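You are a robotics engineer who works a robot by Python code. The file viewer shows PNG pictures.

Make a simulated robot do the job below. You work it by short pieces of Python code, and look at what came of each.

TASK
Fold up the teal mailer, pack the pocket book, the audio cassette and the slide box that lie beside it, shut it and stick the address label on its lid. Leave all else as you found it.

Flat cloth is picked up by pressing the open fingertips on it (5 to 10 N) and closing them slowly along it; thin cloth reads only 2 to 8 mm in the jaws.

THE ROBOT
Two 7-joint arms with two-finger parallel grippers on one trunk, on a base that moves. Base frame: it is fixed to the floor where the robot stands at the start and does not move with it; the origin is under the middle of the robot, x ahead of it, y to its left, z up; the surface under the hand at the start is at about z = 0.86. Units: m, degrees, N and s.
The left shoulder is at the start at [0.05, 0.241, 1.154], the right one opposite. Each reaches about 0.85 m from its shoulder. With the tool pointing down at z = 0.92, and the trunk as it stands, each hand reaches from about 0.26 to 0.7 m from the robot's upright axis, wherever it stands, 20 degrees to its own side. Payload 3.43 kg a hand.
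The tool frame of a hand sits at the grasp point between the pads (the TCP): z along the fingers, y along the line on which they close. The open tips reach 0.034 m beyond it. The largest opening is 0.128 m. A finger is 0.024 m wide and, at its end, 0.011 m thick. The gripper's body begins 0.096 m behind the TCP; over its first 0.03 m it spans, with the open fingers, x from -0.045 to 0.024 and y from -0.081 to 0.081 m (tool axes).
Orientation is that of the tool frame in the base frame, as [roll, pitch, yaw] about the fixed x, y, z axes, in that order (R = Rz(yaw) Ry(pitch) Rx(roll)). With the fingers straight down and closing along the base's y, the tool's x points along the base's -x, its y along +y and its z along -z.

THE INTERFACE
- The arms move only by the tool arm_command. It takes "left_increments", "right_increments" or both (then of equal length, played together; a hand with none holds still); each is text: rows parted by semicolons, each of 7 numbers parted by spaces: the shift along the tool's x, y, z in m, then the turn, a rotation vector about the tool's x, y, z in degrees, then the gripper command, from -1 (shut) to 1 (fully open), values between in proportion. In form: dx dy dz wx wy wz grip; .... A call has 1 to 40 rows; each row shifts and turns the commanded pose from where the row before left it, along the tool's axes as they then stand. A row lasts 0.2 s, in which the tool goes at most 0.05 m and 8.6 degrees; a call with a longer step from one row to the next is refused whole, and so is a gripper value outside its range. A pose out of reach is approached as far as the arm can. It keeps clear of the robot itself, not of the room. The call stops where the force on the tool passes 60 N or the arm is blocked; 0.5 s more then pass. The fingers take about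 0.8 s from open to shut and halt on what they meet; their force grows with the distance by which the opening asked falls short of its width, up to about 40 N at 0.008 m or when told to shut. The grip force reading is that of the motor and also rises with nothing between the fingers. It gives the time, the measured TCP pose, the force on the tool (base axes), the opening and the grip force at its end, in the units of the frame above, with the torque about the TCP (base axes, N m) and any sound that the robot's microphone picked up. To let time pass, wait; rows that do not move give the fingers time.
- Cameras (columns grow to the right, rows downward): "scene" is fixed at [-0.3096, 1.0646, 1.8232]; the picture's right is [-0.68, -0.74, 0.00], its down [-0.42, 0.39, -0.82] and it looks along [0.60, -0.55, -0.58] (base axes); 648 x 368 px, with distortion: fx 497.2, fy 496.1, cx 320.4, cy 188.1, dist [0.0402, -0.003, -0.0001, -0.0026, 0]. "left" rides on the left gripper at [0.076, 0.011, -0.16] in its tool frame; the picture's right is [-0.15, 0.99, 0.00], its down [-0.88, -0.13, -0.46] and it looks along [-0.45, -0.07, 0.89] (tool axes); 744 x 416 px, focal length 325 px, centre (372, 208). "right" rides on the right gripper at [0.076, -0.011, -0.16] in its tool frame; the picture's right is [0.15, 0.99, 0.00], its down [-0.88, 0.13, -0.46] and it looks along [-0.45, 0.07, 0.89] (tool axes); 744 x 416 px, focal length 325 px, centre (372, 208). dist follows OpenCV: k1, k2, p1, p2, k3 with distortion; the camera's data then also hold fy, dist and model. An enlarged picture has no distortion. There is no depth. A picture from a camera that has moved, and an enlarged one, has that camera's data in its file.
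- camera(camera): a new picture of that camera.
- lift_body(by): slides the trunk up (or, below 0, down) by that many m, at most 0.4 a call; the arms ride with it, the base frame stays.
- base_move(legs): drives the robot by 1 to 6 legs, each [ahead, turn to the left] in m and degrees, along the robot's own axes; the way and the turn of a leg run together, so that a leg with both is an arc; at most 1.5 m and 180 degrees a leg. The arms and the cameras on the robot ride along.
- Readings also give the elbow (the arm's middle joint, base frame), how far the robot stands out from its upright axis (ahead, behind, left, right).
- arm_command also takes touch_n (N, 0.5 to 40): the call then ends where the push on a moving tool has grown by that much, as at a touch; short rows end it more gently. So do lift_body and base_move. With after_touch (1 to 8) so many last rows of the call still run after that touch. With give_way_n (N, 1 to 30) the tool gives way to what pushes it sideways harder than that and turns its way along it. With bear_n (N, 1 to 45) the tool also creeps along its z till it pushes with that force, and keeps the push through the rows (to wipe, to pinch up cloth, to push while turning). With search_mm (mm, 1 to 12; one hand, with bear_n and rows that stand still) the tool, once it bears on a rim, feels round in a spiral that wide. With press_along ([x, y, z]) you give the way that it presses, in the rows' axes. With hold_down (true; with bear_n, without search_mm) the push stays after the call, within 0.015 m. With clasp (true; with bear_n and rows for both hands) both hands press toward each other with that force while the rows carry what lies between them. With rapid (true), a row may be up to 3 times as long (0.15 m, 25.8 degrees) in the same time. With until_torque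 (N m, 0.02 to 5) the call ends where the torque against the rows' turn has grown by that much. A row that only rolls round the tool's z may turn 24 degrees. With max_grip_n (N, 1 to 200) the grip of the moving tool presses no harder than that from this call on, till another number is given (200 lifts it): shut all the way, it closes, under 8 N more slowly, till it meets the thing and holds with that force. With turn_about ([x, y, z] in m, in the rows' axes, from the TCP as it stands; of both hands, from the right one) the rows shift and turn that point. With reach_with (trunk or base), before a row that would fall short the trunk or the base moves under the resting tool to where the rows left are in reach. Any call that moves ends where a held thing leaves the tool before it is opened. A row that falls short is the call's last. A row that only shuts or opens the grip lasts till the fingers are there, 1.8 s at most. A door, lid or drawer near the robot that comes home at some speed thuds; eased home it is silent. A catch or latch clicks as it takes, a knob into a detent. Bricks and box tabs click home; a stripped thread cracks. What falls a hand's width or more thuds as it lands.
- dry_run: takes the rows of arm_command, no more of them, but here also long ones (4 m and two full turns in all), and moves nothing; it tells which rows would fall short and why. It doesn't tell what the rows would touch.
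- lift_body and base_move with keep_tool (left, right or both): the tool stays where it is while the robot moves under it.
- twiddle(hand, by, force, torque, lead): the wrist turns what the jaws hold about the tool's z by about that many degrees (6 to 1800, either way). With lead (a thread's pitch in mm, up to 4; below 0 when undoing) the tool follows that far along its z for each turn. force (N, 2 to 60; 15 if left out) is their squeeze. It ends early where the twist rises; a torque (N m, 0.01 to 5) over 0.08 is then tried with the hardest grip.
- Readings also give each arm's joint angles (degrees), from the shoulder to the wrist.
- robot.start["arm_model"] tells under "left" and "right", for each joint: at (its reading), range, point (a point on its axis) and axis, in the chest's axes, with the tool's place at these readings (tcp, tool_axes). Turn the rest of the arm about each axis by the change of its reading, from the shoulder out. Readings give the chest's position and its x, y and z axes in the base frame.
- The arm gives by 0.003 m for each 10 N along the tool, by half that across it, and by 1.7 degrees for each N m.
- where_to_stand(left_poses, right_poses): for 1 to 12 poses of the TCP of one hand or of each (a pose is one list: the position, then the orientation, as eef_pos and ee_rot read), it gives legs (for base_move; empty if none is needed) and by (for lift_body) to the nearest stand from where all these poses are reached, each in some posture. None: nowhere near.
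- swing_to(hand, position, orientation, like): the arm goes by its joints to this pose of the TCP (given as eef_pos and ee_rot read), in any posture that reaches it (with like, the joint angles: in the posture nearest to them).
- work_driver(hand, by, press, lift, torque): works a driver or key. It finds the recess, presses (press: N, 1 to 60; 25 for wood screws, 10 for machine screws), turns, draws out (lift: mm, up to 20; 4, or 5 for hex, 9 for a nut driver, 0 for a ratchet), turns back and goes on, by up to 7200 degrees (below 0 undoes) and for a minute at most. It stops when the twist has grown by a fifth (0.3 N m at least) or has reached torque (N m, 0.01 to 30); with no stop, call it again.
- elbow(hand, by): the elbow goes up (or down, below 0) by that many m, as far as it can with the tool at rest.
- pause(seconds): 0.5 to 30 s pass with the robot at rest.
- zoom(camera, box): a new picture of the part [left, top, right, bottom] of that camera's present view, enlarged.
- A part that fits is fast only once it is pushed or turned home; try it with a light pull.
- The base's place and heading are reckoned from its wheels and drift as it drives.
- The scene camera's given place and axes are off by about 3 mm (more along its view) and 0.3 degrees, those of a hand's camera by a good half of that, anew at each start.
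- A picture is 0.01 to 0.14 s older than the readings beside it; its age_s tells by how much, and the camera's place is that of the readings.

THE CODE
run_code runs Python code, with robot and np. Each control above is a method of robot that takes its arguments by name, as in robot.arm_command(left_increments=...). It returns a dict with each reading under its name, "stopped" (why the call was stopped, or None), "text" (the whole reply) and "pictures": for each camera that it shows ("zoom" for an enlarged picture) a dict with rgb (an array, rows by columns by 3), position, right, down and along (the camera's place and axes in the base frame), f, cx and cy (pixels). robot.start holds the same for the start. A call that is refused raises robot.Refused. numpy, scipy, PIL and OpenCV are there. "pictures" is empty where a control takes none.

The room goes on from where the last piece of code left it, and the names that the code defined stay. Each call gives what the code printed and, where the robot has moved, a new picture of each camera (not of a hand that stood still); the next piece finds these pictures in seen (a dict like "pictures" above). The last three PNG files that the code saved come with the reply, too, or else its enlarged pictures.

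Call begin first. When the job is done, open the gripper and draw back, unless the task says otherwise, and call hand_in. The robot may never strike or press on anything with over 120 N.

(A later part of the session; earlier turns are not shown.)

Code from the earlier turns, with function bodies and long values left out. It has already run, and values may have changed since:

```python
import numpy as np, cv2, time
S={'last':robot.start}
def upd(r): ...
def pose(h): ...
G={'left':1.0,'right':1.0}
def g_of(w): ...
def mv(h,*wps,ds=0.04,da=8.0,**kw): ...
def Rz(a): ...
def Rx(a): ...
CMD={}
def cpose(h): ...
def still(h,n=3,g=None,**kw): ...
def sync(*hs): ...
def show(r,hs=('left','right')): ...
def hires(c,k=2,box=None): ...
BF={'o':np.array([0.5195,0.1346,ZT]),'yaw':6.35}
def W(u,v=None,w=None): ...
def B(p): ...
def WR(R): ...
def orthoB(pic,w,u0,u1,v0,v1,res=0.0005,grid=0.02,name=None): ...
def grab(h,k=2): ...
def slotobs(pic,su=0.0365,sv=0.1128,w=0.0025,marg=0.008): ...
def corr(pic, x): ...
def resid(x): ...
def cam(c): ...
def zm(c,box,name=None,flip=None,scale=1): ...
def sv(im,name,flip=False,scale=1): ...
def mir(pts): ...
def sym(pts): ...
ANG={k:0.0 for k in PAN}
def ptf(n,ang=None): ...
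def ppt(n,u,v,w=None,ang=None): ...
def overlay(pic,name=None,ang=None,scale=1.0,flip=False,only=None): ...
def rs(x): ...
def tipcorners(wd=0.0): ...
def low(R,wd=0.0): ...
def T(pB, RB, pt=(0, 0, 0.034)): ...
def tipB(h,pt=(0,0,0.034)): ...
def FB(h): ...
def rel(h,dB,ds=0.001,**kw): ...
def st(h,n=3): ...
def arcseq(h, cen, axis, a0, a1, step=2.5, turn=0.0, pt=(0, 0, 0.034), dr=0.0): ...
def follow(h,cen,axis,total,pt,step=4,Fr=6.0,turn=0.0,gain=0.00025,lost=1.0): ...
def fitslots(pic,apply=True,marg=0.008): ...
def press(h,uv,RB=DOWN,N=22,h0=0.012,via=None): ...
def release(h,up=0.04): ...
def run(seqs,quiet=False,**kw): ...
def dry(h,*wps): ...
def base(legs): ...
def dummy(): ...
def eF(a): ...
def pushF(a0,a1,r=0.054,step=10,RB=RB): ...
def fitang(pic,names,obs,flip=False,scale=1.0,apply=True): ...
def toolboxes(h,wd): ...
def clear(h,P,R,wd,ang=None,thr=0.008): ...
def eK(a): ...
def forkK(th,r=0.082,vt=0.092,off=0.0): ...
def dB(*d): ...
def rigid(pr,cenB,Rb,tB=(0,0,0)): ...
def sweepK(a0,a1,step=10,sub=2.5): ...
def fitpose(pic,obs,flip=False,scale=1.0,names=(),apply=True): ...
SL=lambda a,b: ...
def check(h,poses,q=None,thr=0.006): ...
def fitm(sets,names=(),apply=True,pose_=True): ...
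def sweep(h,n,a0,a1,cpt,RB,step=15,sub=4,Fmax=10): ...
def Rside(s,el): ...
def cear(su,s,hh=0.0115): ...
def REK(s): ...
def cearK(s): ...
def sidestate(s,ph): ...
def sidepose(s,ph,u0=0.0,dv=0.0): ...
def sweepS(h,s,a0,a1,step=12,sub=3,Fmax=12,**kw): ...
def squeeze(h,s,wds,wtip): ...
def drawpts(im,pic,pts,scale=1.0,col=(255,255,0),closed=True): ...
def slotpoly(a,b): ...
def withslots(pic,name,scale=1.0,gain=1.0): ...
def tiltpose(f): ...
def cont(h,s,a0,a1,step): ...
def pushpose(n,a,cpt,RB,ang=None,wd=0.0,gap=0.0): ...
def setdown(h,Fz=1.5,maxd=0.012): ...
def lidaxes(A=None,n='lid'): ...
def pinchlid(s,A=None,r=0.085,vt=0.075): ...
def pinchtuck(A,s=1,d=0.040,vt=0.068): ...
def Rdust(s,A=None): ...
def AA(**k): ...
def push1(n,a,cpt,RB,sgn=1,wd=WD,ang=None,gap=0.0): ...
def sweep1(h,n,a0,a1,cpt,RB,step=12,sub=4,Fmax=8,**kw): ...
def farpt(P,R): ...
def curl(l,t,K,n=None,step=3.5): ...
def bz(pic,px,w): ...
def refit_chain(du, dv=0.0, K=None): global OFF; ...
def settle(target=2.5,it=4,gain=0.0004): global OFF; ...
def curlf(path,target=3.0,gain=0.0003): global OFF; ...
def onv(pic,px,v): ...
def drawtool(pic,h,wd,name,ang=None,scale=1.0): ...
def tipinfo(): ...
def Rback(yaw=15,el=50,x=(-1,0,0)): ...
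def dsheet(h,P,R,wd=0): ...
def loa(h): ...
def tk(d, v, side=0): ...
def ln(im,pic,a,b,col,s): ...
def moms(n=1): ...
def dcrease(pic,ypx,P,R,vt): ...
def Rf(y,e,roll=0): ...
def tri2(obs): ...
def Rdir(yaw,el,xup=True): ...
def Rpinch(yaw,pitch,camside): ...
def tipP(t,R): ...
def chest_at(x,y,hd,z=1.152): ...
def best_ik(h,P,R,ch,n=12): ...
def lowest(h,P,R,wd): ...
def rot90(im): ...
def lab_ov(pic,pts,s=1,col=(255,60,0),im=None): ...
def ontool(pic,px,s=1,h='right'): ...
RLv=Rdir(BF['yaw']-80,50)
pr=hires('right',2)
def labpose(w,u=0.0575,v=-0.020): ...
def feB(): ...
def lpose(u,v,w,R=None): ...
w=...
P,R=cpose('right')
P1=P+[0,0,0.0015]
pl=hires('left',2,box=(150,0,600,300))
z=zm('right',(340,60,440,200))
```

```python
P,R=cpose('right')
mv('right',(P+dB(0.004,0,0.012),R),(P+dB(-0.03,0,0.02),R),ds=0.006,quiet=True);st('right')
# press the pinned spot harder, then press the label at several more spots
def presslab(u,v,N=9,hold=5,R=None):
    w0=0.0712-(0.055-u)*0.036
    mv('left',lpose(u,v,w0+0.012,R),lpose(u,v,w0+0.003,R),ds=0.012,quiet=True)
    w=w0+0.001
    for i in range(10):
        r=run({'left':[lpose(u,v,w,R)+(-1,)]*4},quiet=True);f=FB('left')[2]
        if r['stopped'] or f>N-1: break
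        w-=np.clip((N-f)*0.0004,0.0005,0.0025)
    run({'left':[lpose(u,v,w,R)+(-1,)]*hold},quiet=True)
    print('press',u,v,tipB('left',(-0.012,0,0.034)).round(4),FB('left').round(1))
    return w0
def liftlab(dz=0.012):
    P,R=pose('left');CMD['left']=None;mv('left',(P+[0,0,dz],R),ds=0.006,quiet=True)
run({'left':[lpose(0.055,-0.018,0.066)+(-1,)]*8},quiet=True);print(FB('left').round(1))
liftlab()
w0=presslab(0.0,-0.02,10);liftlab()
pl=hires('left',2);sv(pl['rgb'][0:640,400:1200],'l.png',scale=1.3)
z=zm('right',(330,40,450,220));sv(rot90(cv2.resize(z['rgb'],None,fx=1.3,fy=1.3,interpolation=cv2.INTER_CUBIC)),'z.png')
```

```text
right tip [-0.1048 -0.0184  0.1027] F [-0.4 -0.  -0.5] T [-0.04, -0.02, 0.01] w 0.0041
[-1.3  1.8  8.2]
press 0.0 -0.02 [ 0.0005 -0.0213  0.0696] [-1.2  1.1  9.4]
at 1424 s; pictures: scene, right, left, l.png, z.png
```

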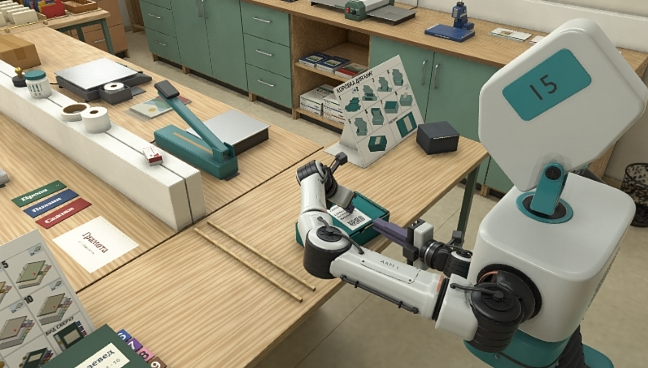

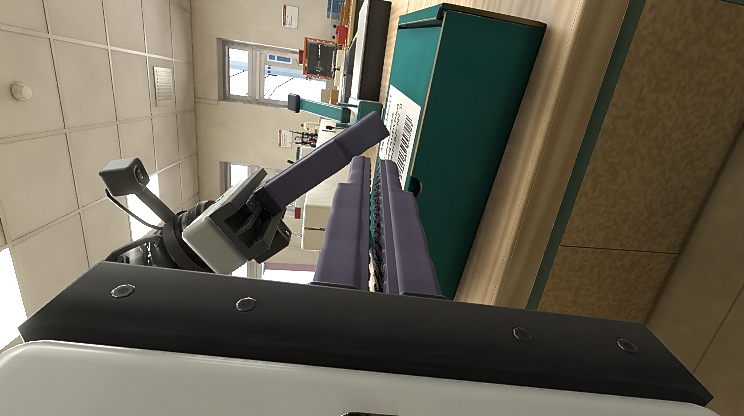

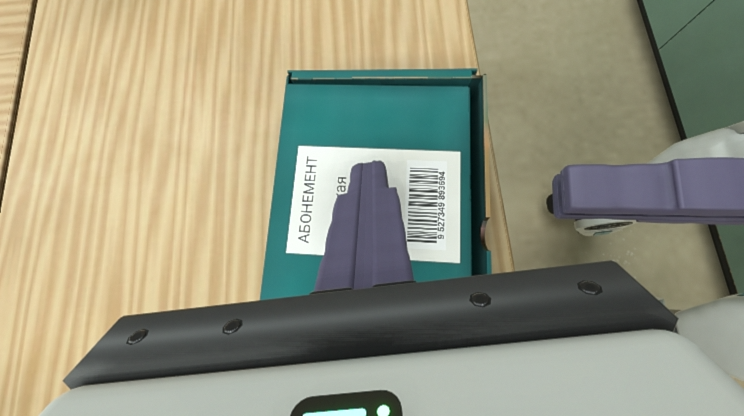

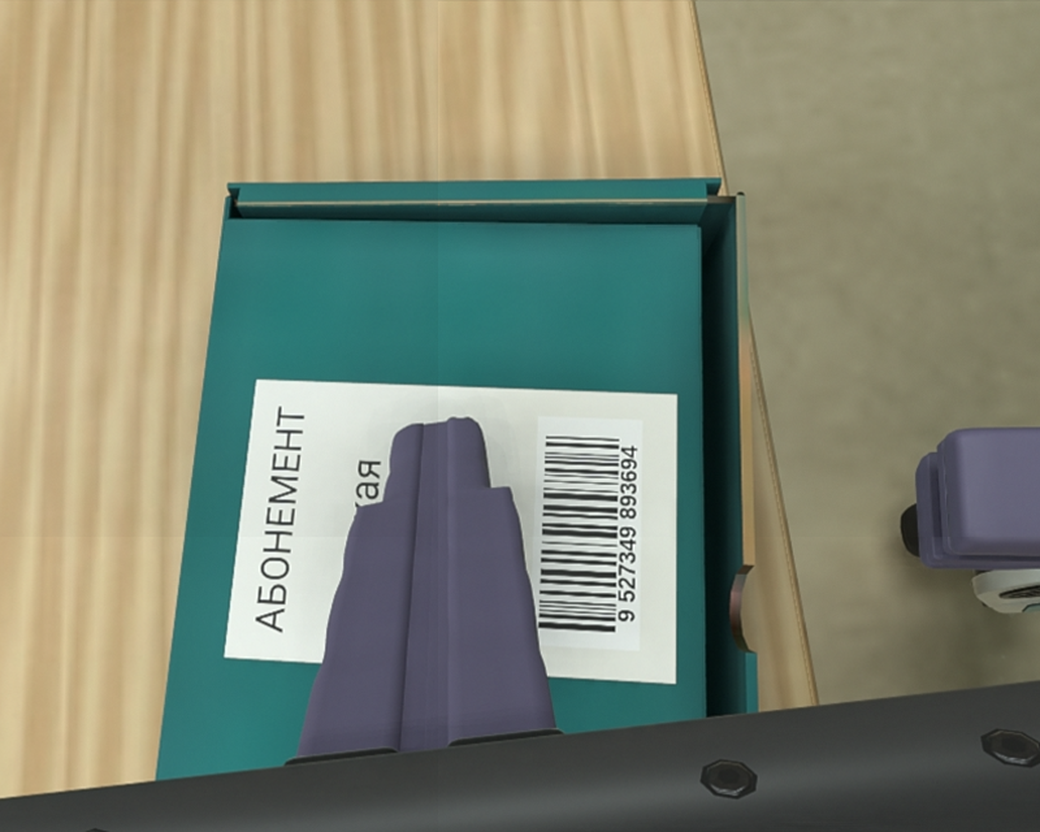

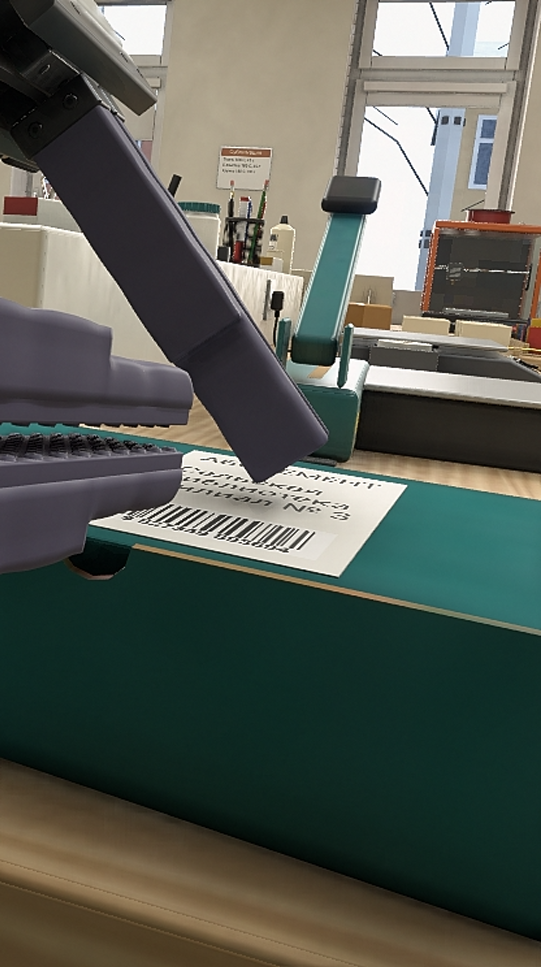

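```python
w0=presslab(-0.04,-0.02,10)
RW=Rpinch(BF['yaw']+12,12,-1)
def wpose(u): return (tipP(W(u,-0.03,0.050),RW),RW)
P,R=cpose('right')
r=dry('right',(tipP(W(-0.108,-0.035,0.08),RW),RW),wpose(-0.098),wpose(-0.066))
check('right',[('g',wpose(-0.098),0,AA(F=82)),('e',wpose(-0.073),0,AA(F=91))],thr=0.006)
if 'every row is in reach' in r['text']:
    G['right']=-1
    mv('right',(tipP(W(-0.108,-0.035,0.08),RW),RW),wpose(-0.098),ds=0.012,da=4,quiet=True)
    for u in (-0.088,-0.083,-0.080,-0.077,-0.0745,-0.072,-0.070,-0.068,-0.066):
        r=run({'right':[wpose(u)+(-1,)]*4},quiet=True);print(u,tipB('right').round(4),FB('right').round(1),FB('left').round(1))
        if r['stopped'] or np.linalg.norm(FB('right'))>5.5: break
    pl=hires('left',2,box=(200,0,600,320));sv(pl['rgb'][0:640,400:1200],'l.png',scale=1.3)
```

```text
press -0.04 -0.02 [-0.04   -0.0191  0.0689] [-1.8  1.2  8.1]
every row is in reach
g [ 24.  25. -74. 127. -44. -85. -19.]  {'body/table': -2.2}
e [ 26.  25. -72. 125. -40. -82. -19.]  {'tip+/F': 0.5, 'tip-/F': -1.4, 'tip+/tuck': 5.5, 'tip-/tuck': 3.3, 'body/table': -2.2}
-0.088 [-0.0894 -0.0294  0.0487] [ 0.1 -0.1  0.1] [-1.1  1.5  8.7]
-0.083 [-0.0835 -0.0303  0.0494] [-0.3 -0.4  0.5] [-2.4  1.4 10.2]
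-0.08 [-0.08   -0.03    0.0497] [-0.4  0.1  0.1] [-1.  -0.1  8.8]
-0.077 [-0.0786 -0.0298  0.0482] [-2.5  0.4 -0.7] [-1.4  1.   8.5]
-0.0745 [-0.0764 -0.0308  0.049 ] [-3.  -0.4 -0.2] [-1.4  0.4  8.8]
-0.072 [-0.0744 -0.0303  0.049 ] [-3.5  0.5  0.8] [-1.2 -0.   9.7]
-0.07 [-0.0715 -0.0308  0.0505] [-3.7  0.3  1.7] [-0.8  0.7  8.8]
-0.068 [-0.0709 -0.0293  0.0487] [-4.9 -1.3  1.7] [0.5 0.2 7.4]
-0.066 [-0.0685 -0.0301  0.0485] [-6.1 -1.9  1.4] [2.2 0.8 8.2]
at 1437 s; pictures: scene, right, left, l.png
```

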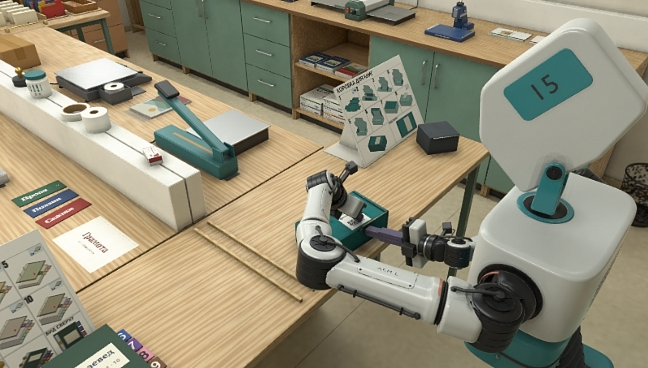

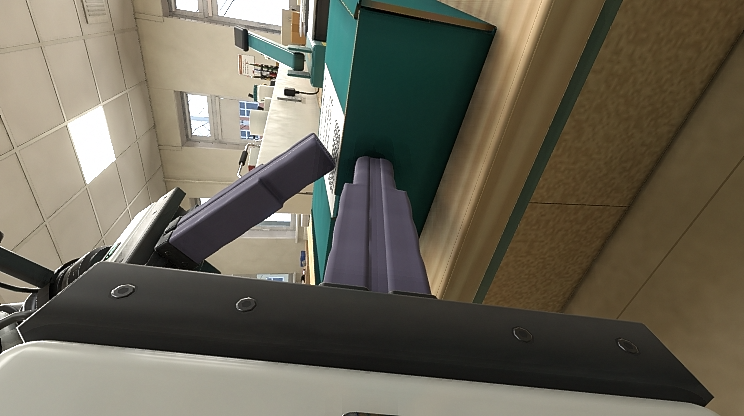

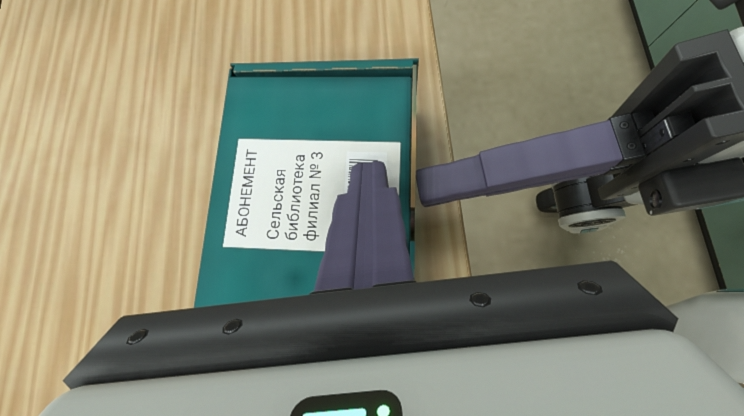

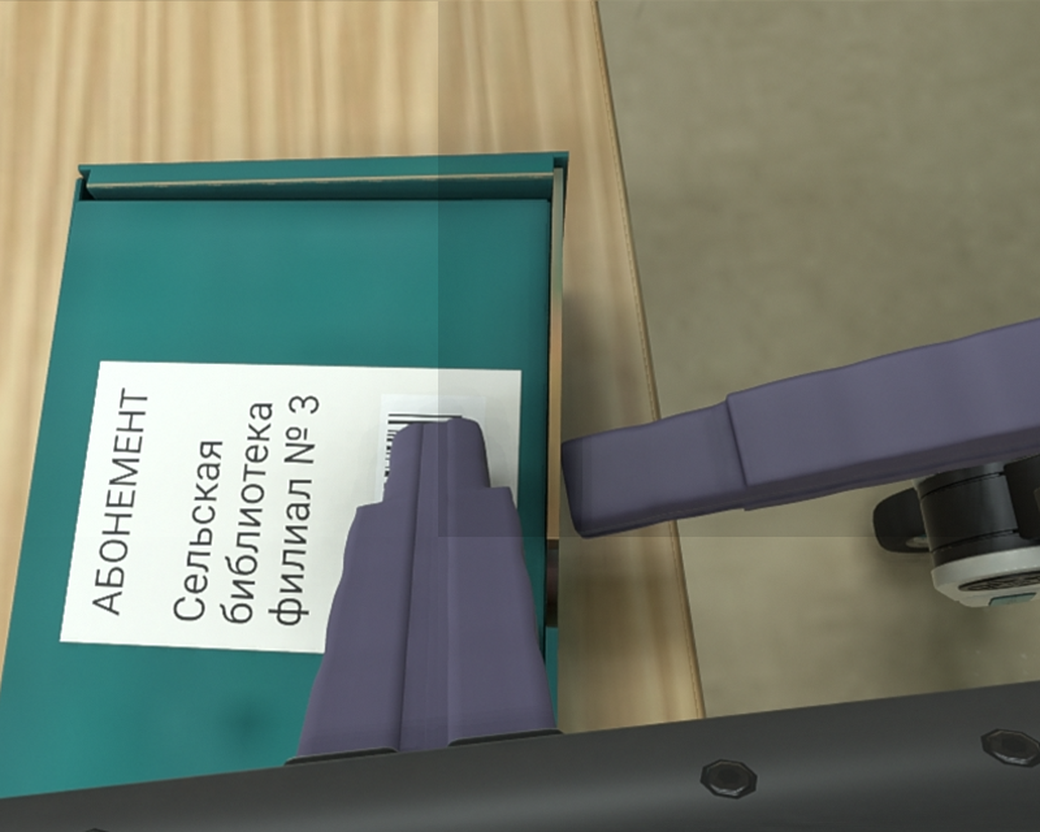

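```python
run({'right':[wpose(-0.068)+(-1,)]*3},quiet=True)
r=upd(robot.pause(seconds=20));print(FB('right').round(1),FB('left').round(1))
mv('right',wpose(-0.085),(tipP(W(-0.108,-0.035,0.09),RW),RW),ds=0.008,quiet=True)
liftlab()
for u,v in ((-0.042,0.008),(-0.042,-0.048),(-0.02,-0.02),(0.0,-0.048),(0.0,0.008),(0.022,-0.02),(0.044,0.008),(0.044,-0.048),(0.044,-0.02)):
    presslab(u,v,11);liftlab()
mv('left',lpose(0.0,0.06,0.14),ds=0.02,quiet=True);still('left',3)
pl=hires('left',2,box=(200,0,600,320));sv(pl['rgb'][0:640,400:1200],'l.png',scale=1.3)
z=zm('right',(330,40,450,220));sv(rot90(cv2.resize(z['rgb'],None,fx=1.3,fy=1.3,interpolation=cv2.INTER_CUBIC)),'z.png')
```

```text
[-3.8 -0.4  0.8] [1.7 0.4 8.2]
press -0.042 0.008 [-0.0445  0.0079  0.0685] [-2.2  2.1 12. ]
press -0.042 -0.048 [-0.0407 -0.0483  0.0676] [-0.7  1.  11.9]
press -0.02 -0.02 [-0.0201 -0.0204  0.0674] [-1.2  1.  10.7]
press 0.0 -0.048 [-0.001  -0.0492  0.0696] [-2.4  2.2 10.2]
press 0.0 0.008 [0.0001 0.0095 0.0684] [-1.4  1.6  9.4]
press 0.022 -0.02 [ 0.0236 -0.0203  0.0703] [-1.5  1.5 10.6]
press 0.044 0.008 [0.0437 0.0085 0.0702] [-1.9  1.2 10.6]
press 0.044 -0.048 [ 0.044  -0.0487  0.0708] [-0.8 -0.   9.4]
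press 0.044 -0.02 [ 0.0449 -0.0191  0.0709] [-2.6  2.  10.3]
t=1513.4 stop=None
 left p=[0.4703, 0.3193, 1.0284] r=[179.8, -39.7, -82.5] F=[-0.1, 0.1, -0.7] T=[0.01, -0.03, 0.04] w=0.0000 gf=27.3 q=[ 99  26 -95  64 -50  69 -57]
at 1513 s; pictures: scene, right, left, l.png, z.png
```

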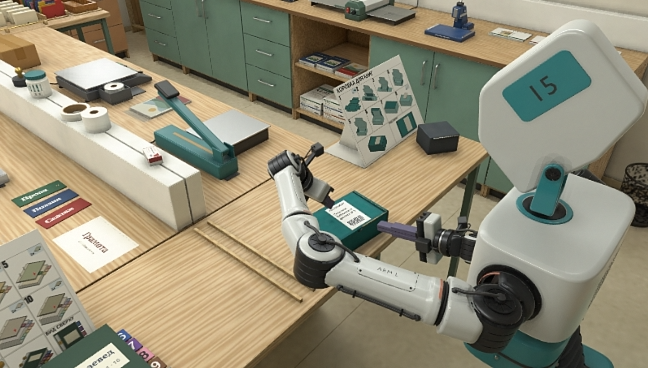

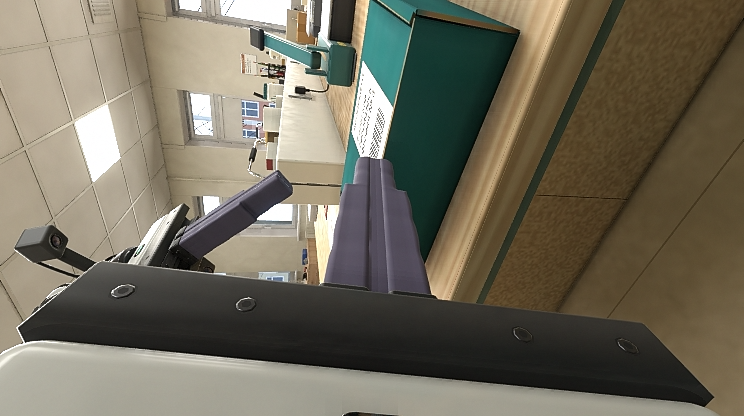

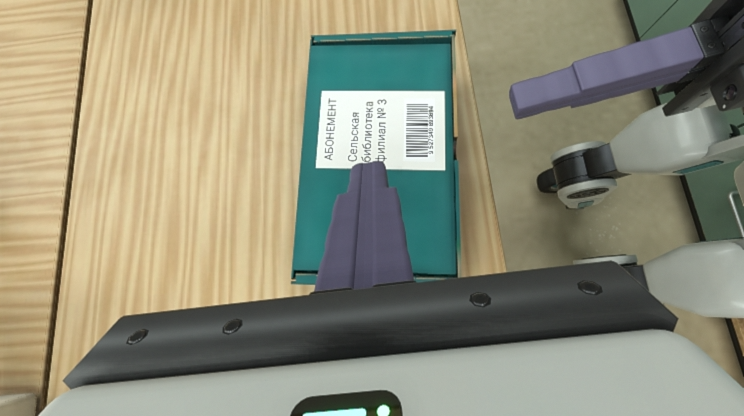

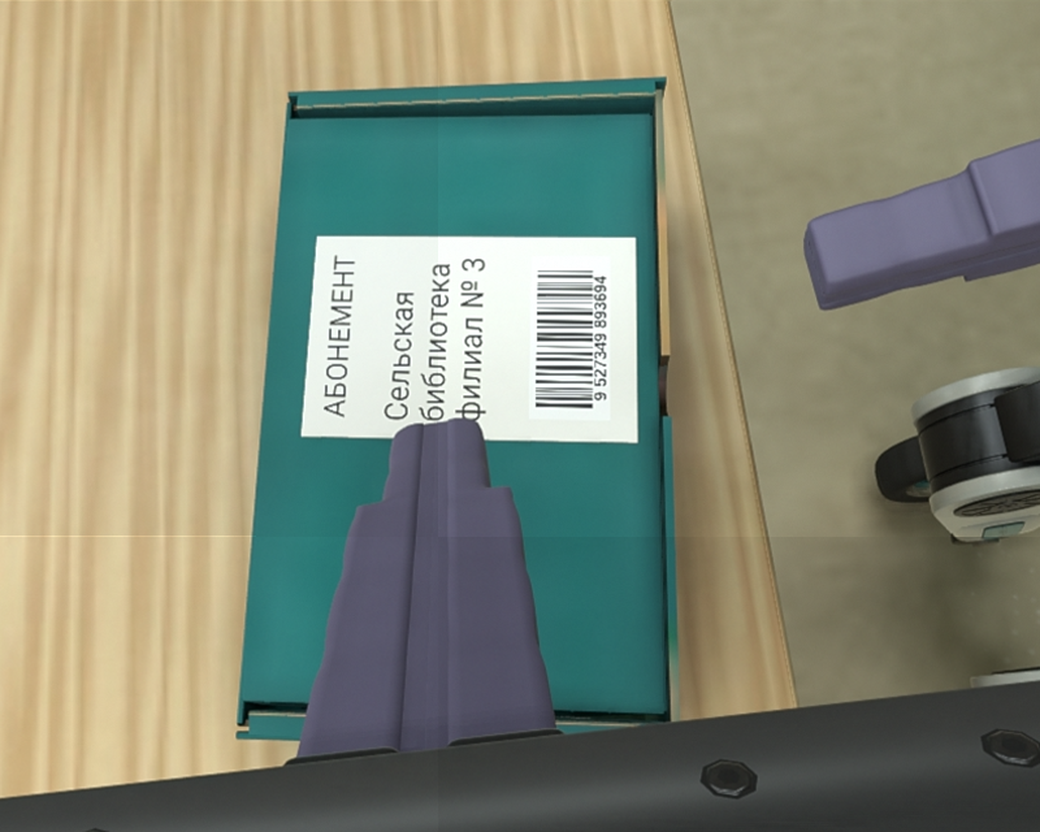

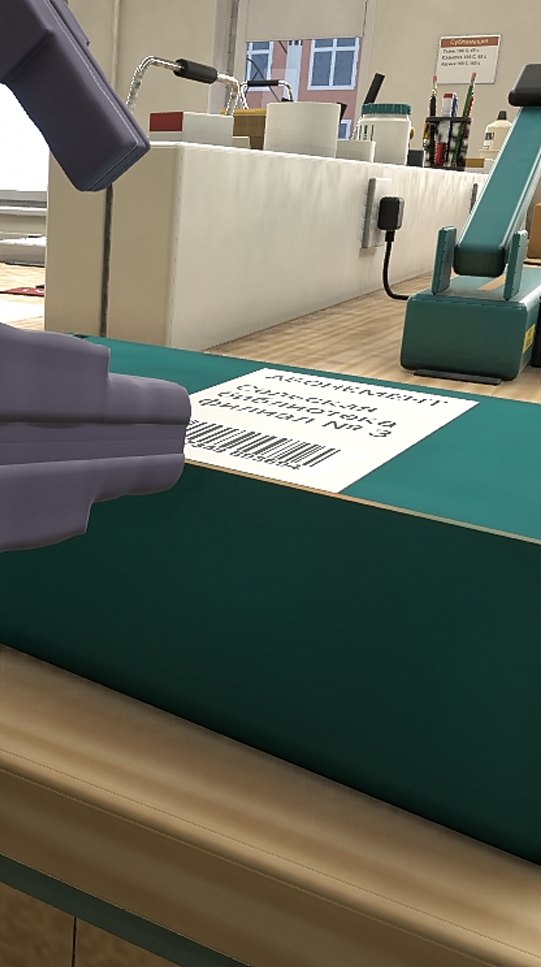

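```python
def labelcorners(pic):
    im=pic['rgb'].astype(float);m=(im.min(2)>150)&(abs(im[...,0]-im[...,2])<28)
    o=orthoB(pic,0.070,-0.09,0.09,-0.135,0.135,0.00025)
    return o
pl0=pl
for v in (-0.045,-0.02,0.005):
    w=lambda u:0.0703+ (u-0.022)*0.036
    mv('left',lpose(-0.044,v,0.085),lpose(-0.044,v,w(-0.044)+0.003),ds=0.015,quiet=True)
    run({'left':[lpose(-0.044,v,w(-0.044)-0.0025)+(-1,)]*4},quiet=True);out=[FB('left').round(1)]
    for u0,u1 in ((-0.044,-0.014),(-0.014,0.016),(0.016,0.046)):
        r=run({'left':[lpose(u,v,w(u)-0.0025)+(-1,) for u in np.linspace(u0,u1,7)[1:]]+[lpose(u1,v,w(u1)-0.0025)+(-1,)]*2},quiet=True);out.append(FB('left').round(1))
    print(v,out);liftlab()
mv('left',lpose(0.0,0.06,0.14),ds=0.02,quiet=True);still('left',3)
pl=hires('left',2,box=(200,0,600,320));sv(pl['rgb'][0:640,400:1200],'l.png',scale=1.3)
```

```text
-0.045 [array([-2.5,  2.7, 13. ]), array([-3.3, -0.6, 10.6]), array([-5.1,  0.9, 10.3]), array([-4.6, -0.2,  8.1])]
-0.02 [array([ 0.2,  0. , -0.4]), array([ 0.4,  0.1, -0.5]), array([-0.7,  0.2,  0.5]), array([-1.2,  0.5,  0.9])]
0.005 [array([-0. ,  0.5,  0.5]), array([ 0. , -0.9,  0.1]), array([-0.5, -0. ,  0.3]), array([-1.6, -0.7,  1.7])]
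t=1543.2 stop=None
 left p=[0.4707, 0.3194, 1.0317] r=[180.0, -40.0, -82.2] F=[0.5, -0.6, -0.5] T=[0.0, -0.01, -0.02] w=0.0000 gf=28.0 q=[ 98  26 -92  64 -52  69 -56]
at 1543 s; pictures: scene, left, l.png
```

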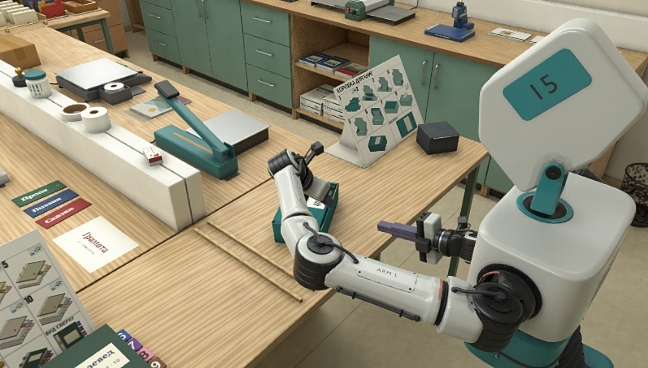

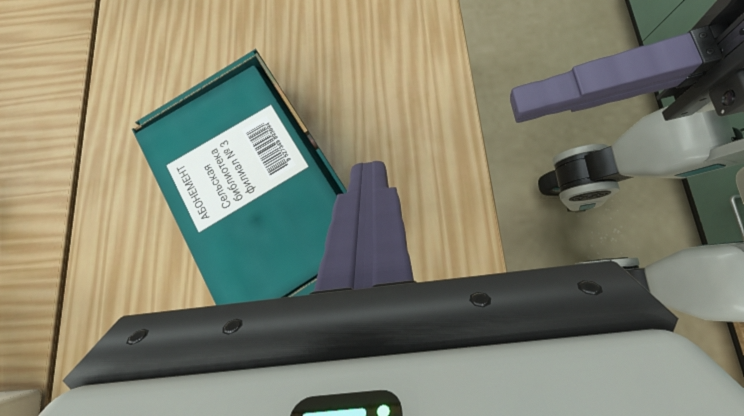

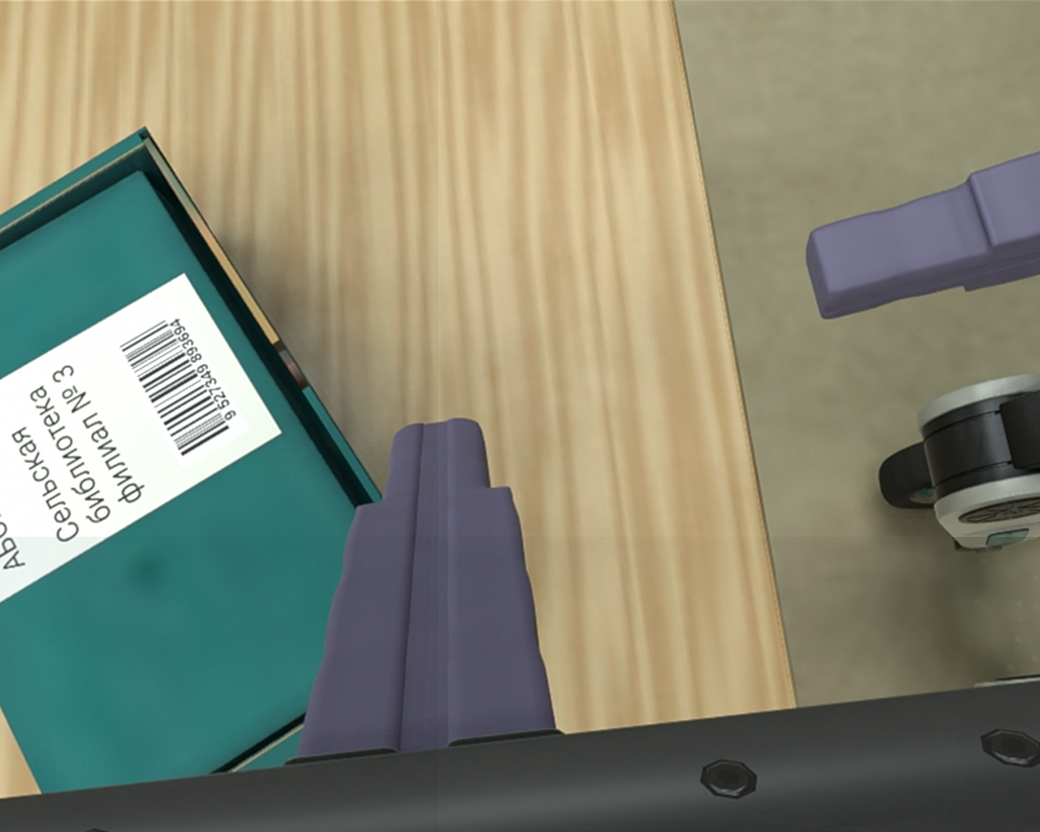

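```python
mv('left',(np.array([0.55,0.39,1.06]),RLv),ds=0.02,quiet=True);still('left',3)
pl=hires('left',2);sv(pl['rgb'],'l.png')
pr=hires('right',2);sv(rot90(pr['rgb'][0:640,500:1200]),'r.png',scale=1.3)
```

```text
t=1544.8 stop=None
 left p=[0.5384, 0.3813, 1.0544] r=[-179.9, -40.0, -82.2] F=[-0.5, 0.0, -0.7] T=[0.0, -0.01, -0.02] w=0.0000 gf=27.6 q=[ 98   4 -90   7 -49  93 -82] 
  >> left hand out of reach, approached as far as the arm can: row 6 (row 6: the arm is stretched; short by 0.017 m and 0.0 degrees)
Traceback (most recent call last):
  File "code178", line 1, in <module>
    mv('left',(np.array([0.55,0.39,1.06]),RLv),ds=0.02,quiet=True);still('left',3)
    ~~^^^^^^^^^^^^^^^^^^^^^^^^^^^^^^^^^^^^^^^^^^^^^^^^^^^^^^^^^^^^
  File "code3", line 44, in mv
    return run({h:plan(h,wps,ds,da)},**kw)
  File "code25", line 33, in run
    if oor and STRICT[0]: raise RuntimeError('out of reach')
                          ^^^^^^^^^^^^^^^^^^^^^^^^^^^^^^^^^^
RuntimeError: out of reach
at 1545 s; pictures: scene, left
```

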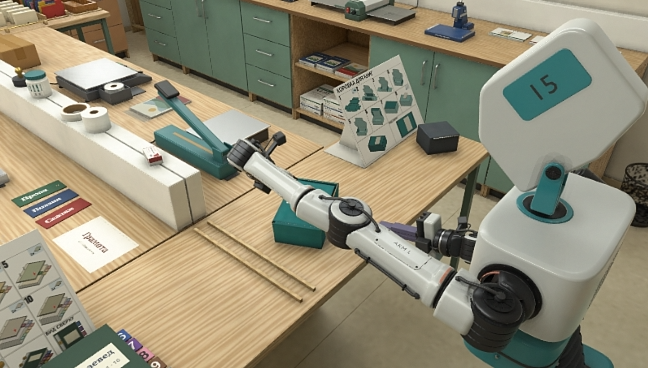

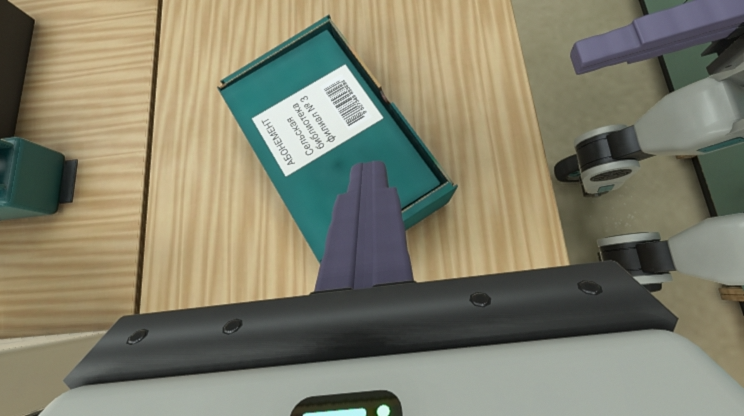

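```python
sync('left','right')
pl=hires('left',2);sv(pl['rgb'],'l.png')
pr=hires('right',2);sv(pr['rgb'],'r.png')
zs=zm('scene',(255,150,375,265),'zs.png',scale=2)
```

```text
left sync diff mm [ 0.3 -0.2  0. ] deg [ 0.0208 -0.1518  0.1286]
right sync diff mm [-0.9721  0.3338 -1.569 ] deg [ 0.0644  0.2141 -0.0347]
at 1546 s; pictures: scene, l.png, r.png, zs.png
```

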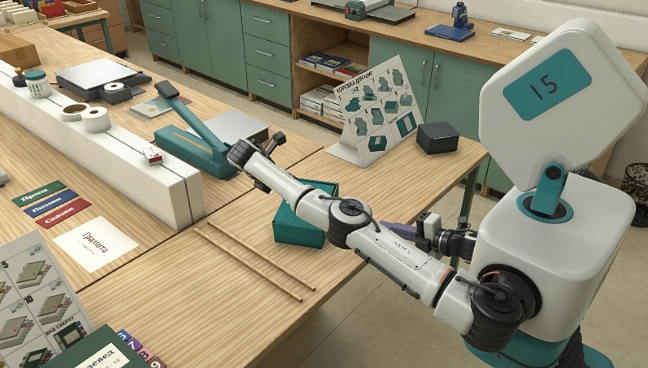

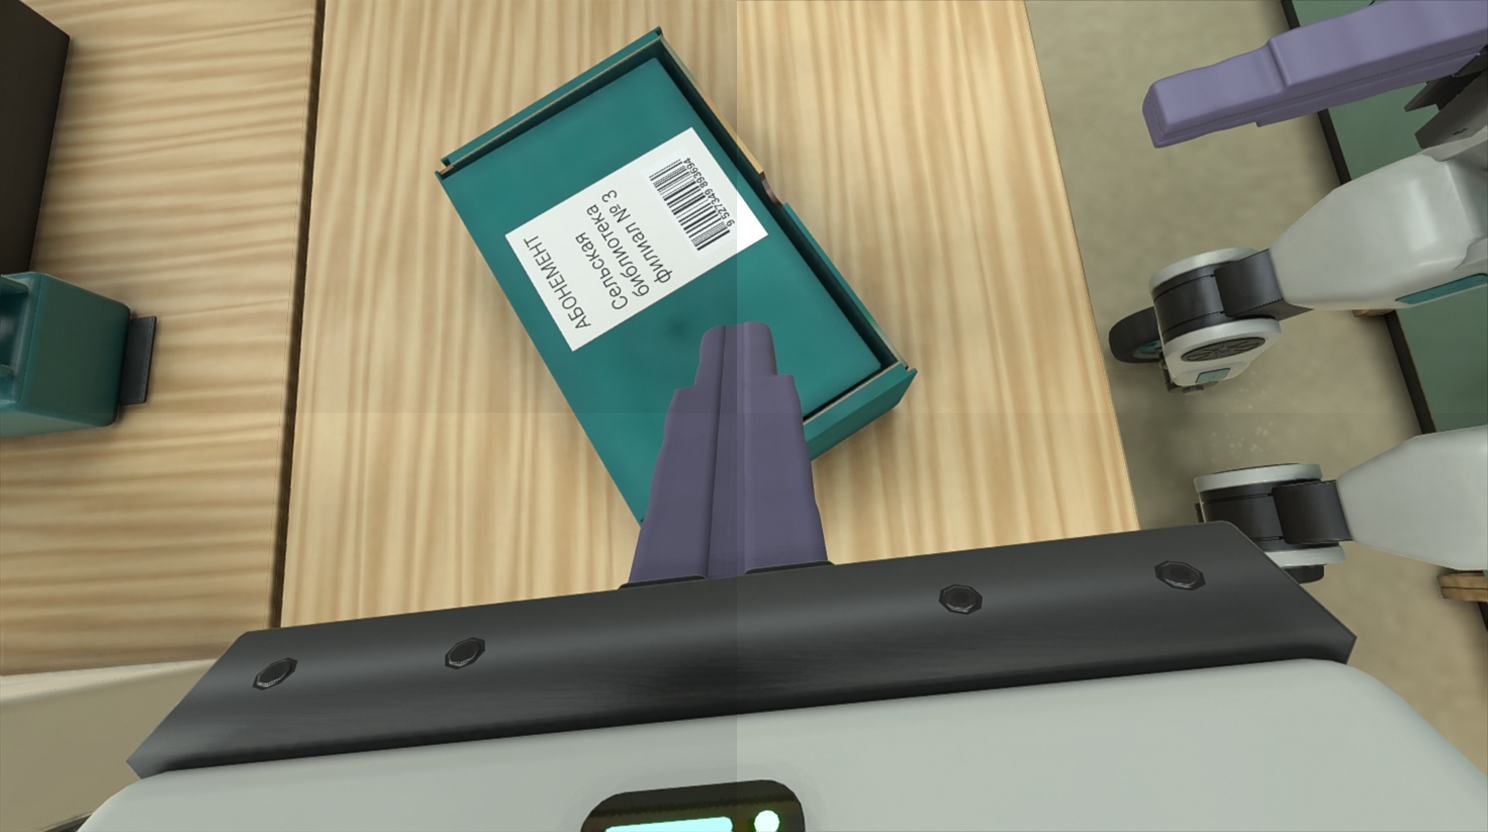

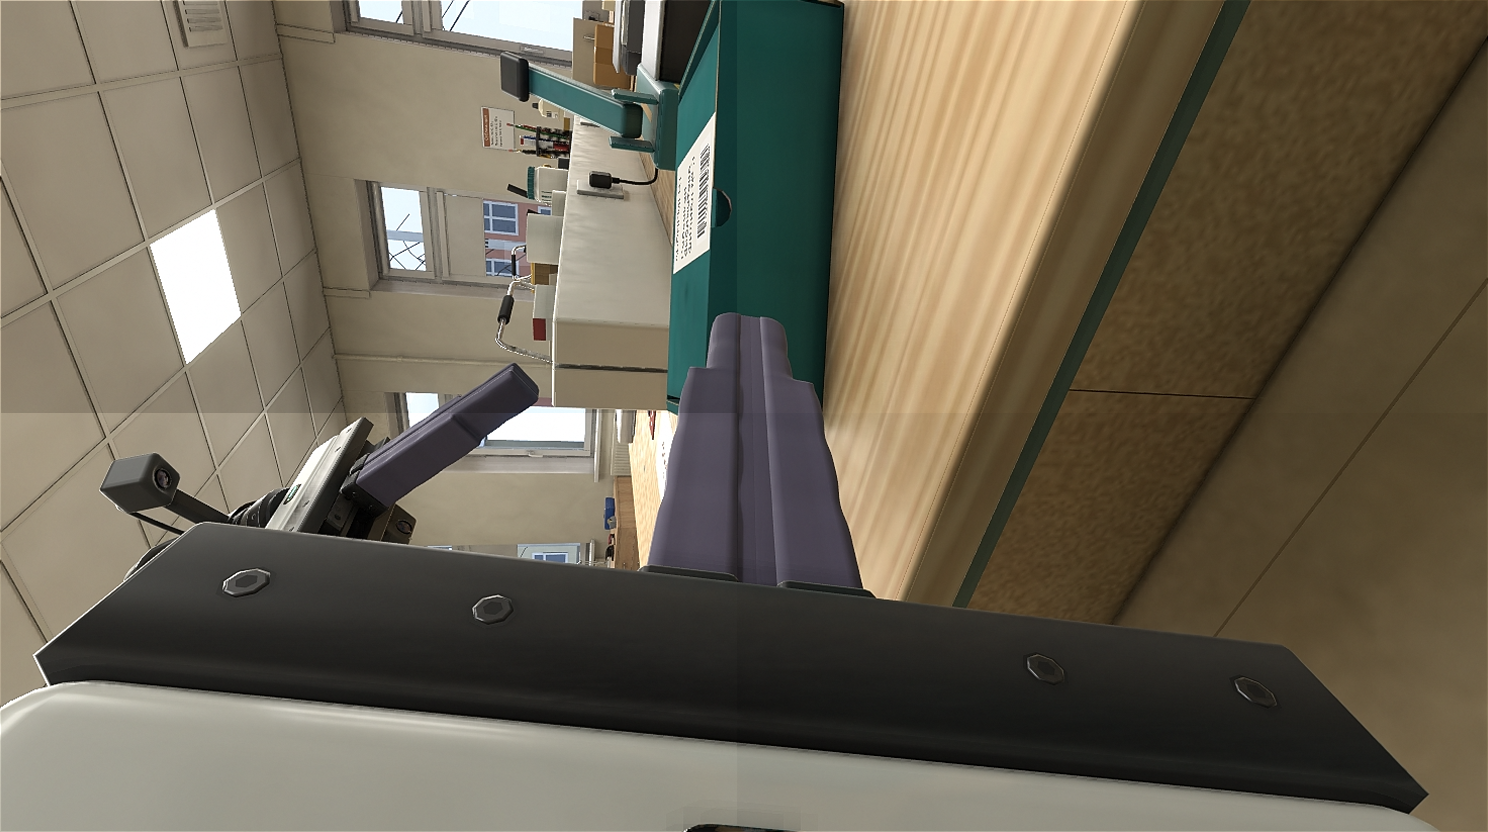

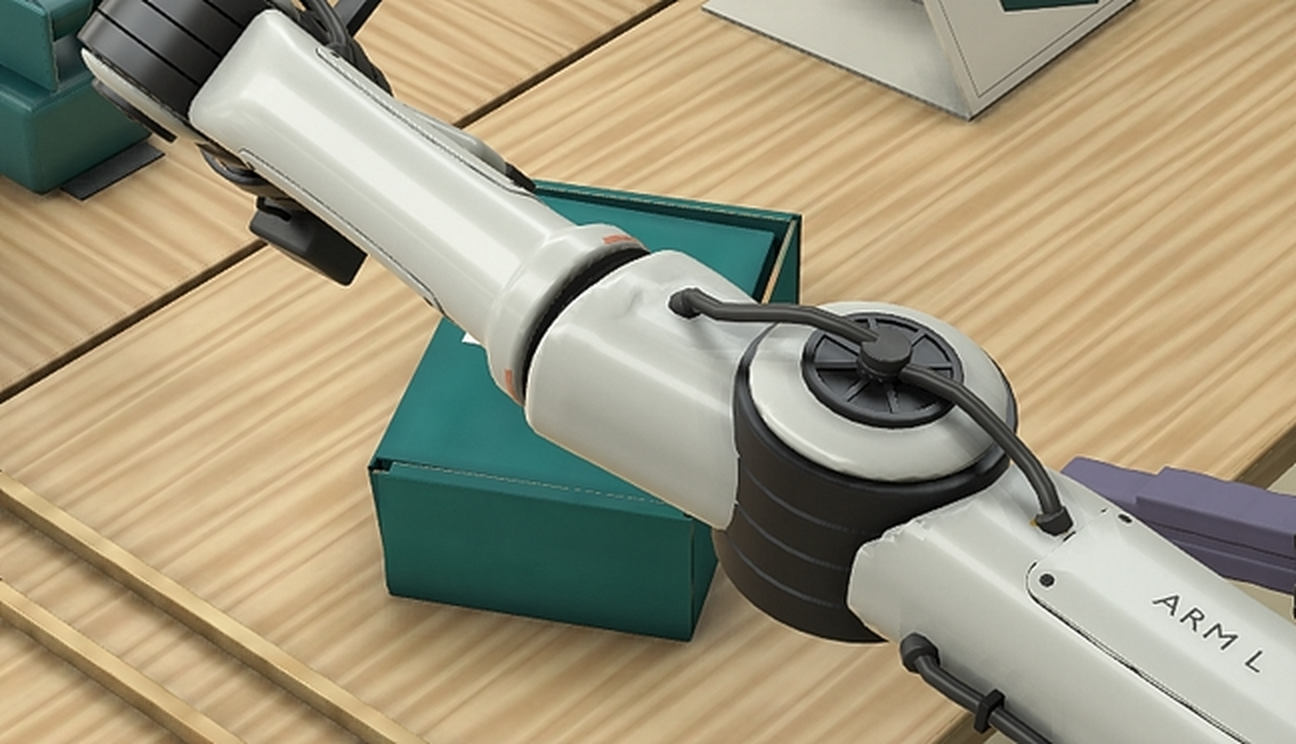

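```python
BF['o']=np.array([0.555,0.255,0.86]);BF['yaw']=28.0;ANG.update(K=86,F=91,lid=96)
fitm([(pl,False,1,[('SR',(0.0703,-0.188,0),(441,160)),('SR',(-0.0703,-0.188,0),(658,28)),('SL',(-0.0703,0.188,0),(916,372)),('K',(0.1385,-0.1158,0),(437,176)),('F',(-0.138,0.1158),(907,365))]),
      (zs,False,2,[('SL',(0.0703,0.119,0),(390,596)),('SL',(-0.0703,0.119,0),(692,640)),('SR',(-0.0703,-0.188,0),(802,216))])],names=('K','F'))
ANG['lid']=182-ANG['K'];print(BF,ANG['K'],ANG['F'])
mv('left',(np.array([0.42,0.50,1.06]),Rdir(-60,50)),ds=0.03,quiet=True)
RG=Rdir(BF['yaw'],58)
def gpose(o,yaw,w): 
    R=Rdir(yaw,58);return (np.array([o[0],o[1],0.86+w])-R@[-0.012,0,0.034],R)
P,R=cpose('right')
oT=np.array([0.49,0.212]);yT=6.0
wps=[(P+np.array([0,-0.02,0.09]),R),gpose(BF['o'][:2]-[0.04,0.03],BF['yaw'],0.15),gpose(BF['o'],BF['yaw'],0.10)]
r=dry('right',*wps,gpose(BF['o'],BF['yaw'],0.066),gpose(oT,yT,0.066),gpose(oT,yT,0.16))
check('right',[(str(i),w,0.1,ANG) for i,w in enumerate(wps)])
```

```text
[ 0.0438 -0.0047  5.8066] {'K': 86.5, 'F': 89.7} res mm [-1.4  0.5 -1.2 -0.2  0.8  2.6 -0.9 -1.2  1.   1.6  0.7 -0.9  1.6  0.6  1.5 -2.2]
{'o': array([0.5959, 0.2714, 0.86  ]), 'yaw': np.float64(33.80664045170363)} 86.46385546910632 89.70712779971251
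right hand would fall short: row 1 (row 1: joint 4 at its end (1 is at the shoulder); short by 0.005 m and 0.0 degrees; another posture of the arm reaches the last pose; with reach_with the robot looks for a place from which the rows are in reach)
0 [  33.   18.  -64.  144.  -31. -102.  -40.] IKERR 0.0043 0.7 {}
1 [ 101.   20.  -91.   71.   85.  -67. -154.]  {}
2 [  95.   10.  -92.   54.   85.  -62. -162.]  {}
at 1548 s; pictures: scene, left
```

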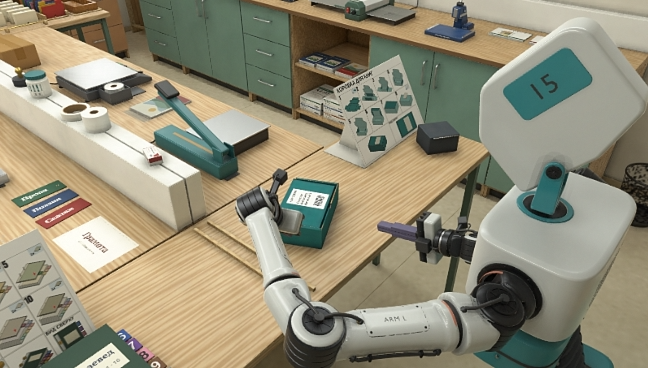

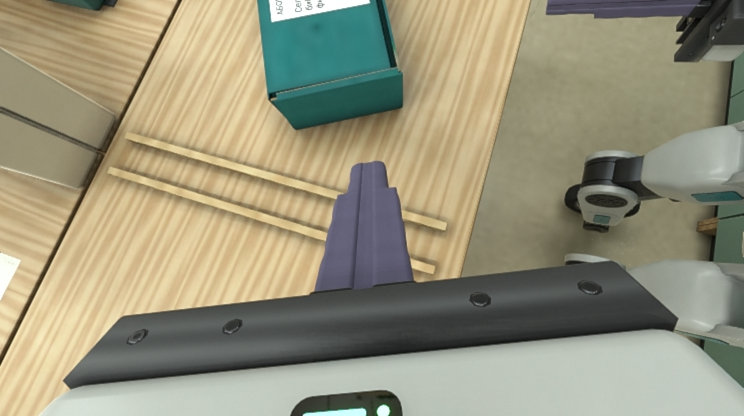

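```python
def gpose(o,yaw,w): 
    R=Rdir(yaw,58,False);return (np.array([o[0],o[1],0.86+w])-R@[0.012,0,0.034],R)
P,R=cpose('right')
wps=[(P+np.array([0.06,-0.01,0.07]),R),(P+np.array([0.13,-0.01,0.10]),Rpinch(BF['yaw']-10,35,-1)),gpose(BF['o'][:2]-[0.03,0.02],BF['yaw'],0.14),gpose(BF['o'],BF['yaw'],0.10)]
r=dry('right',*wps,gpose(BF['o'],BF['yaw'],0.066),gpose(oT,yT,0.066),gpose(oT,yT,0.16))
check('right',[(str(i),w,0.1,ANG) for i,w in enumerate(wps)],thr=0.02)
if 'every row is in reach' in r['text']:
    G['right']=g_of(0.10)
    mv('right',*wps,ds=0.025,da=6,quiet=True);still('right',3)
    pr=hires('right',2);overlay(pr,'ov_r.png',only=['lid','SL','SR','F','K'])
```

```text
every row is in reach
0 [ 35.  22. -60. 134. -25. -91. -34.]  {}
1 [ 48.  15. -33. 119.  21. -96. -60.]  {}
2 [  65.  -19.    1.   67.   -2. -101.  -14.]  {}
3 [ 67. -19.   2.  54.  -2. -90. -14.]  {}
t=1554.1 stop=None
 right p=[0.5911, 0.2674, 0.9946] r=[-179.9, 31.9, -146.0] F=[-0.6, 0.6, -0.1] T=[-0.01, 0.03, 0.03] w=0.1002 gf=0.1 q=[ 68  -9 -18  53  18 -88  -4]
at 1554 s; pictures: scene, right, ov_r.png
```

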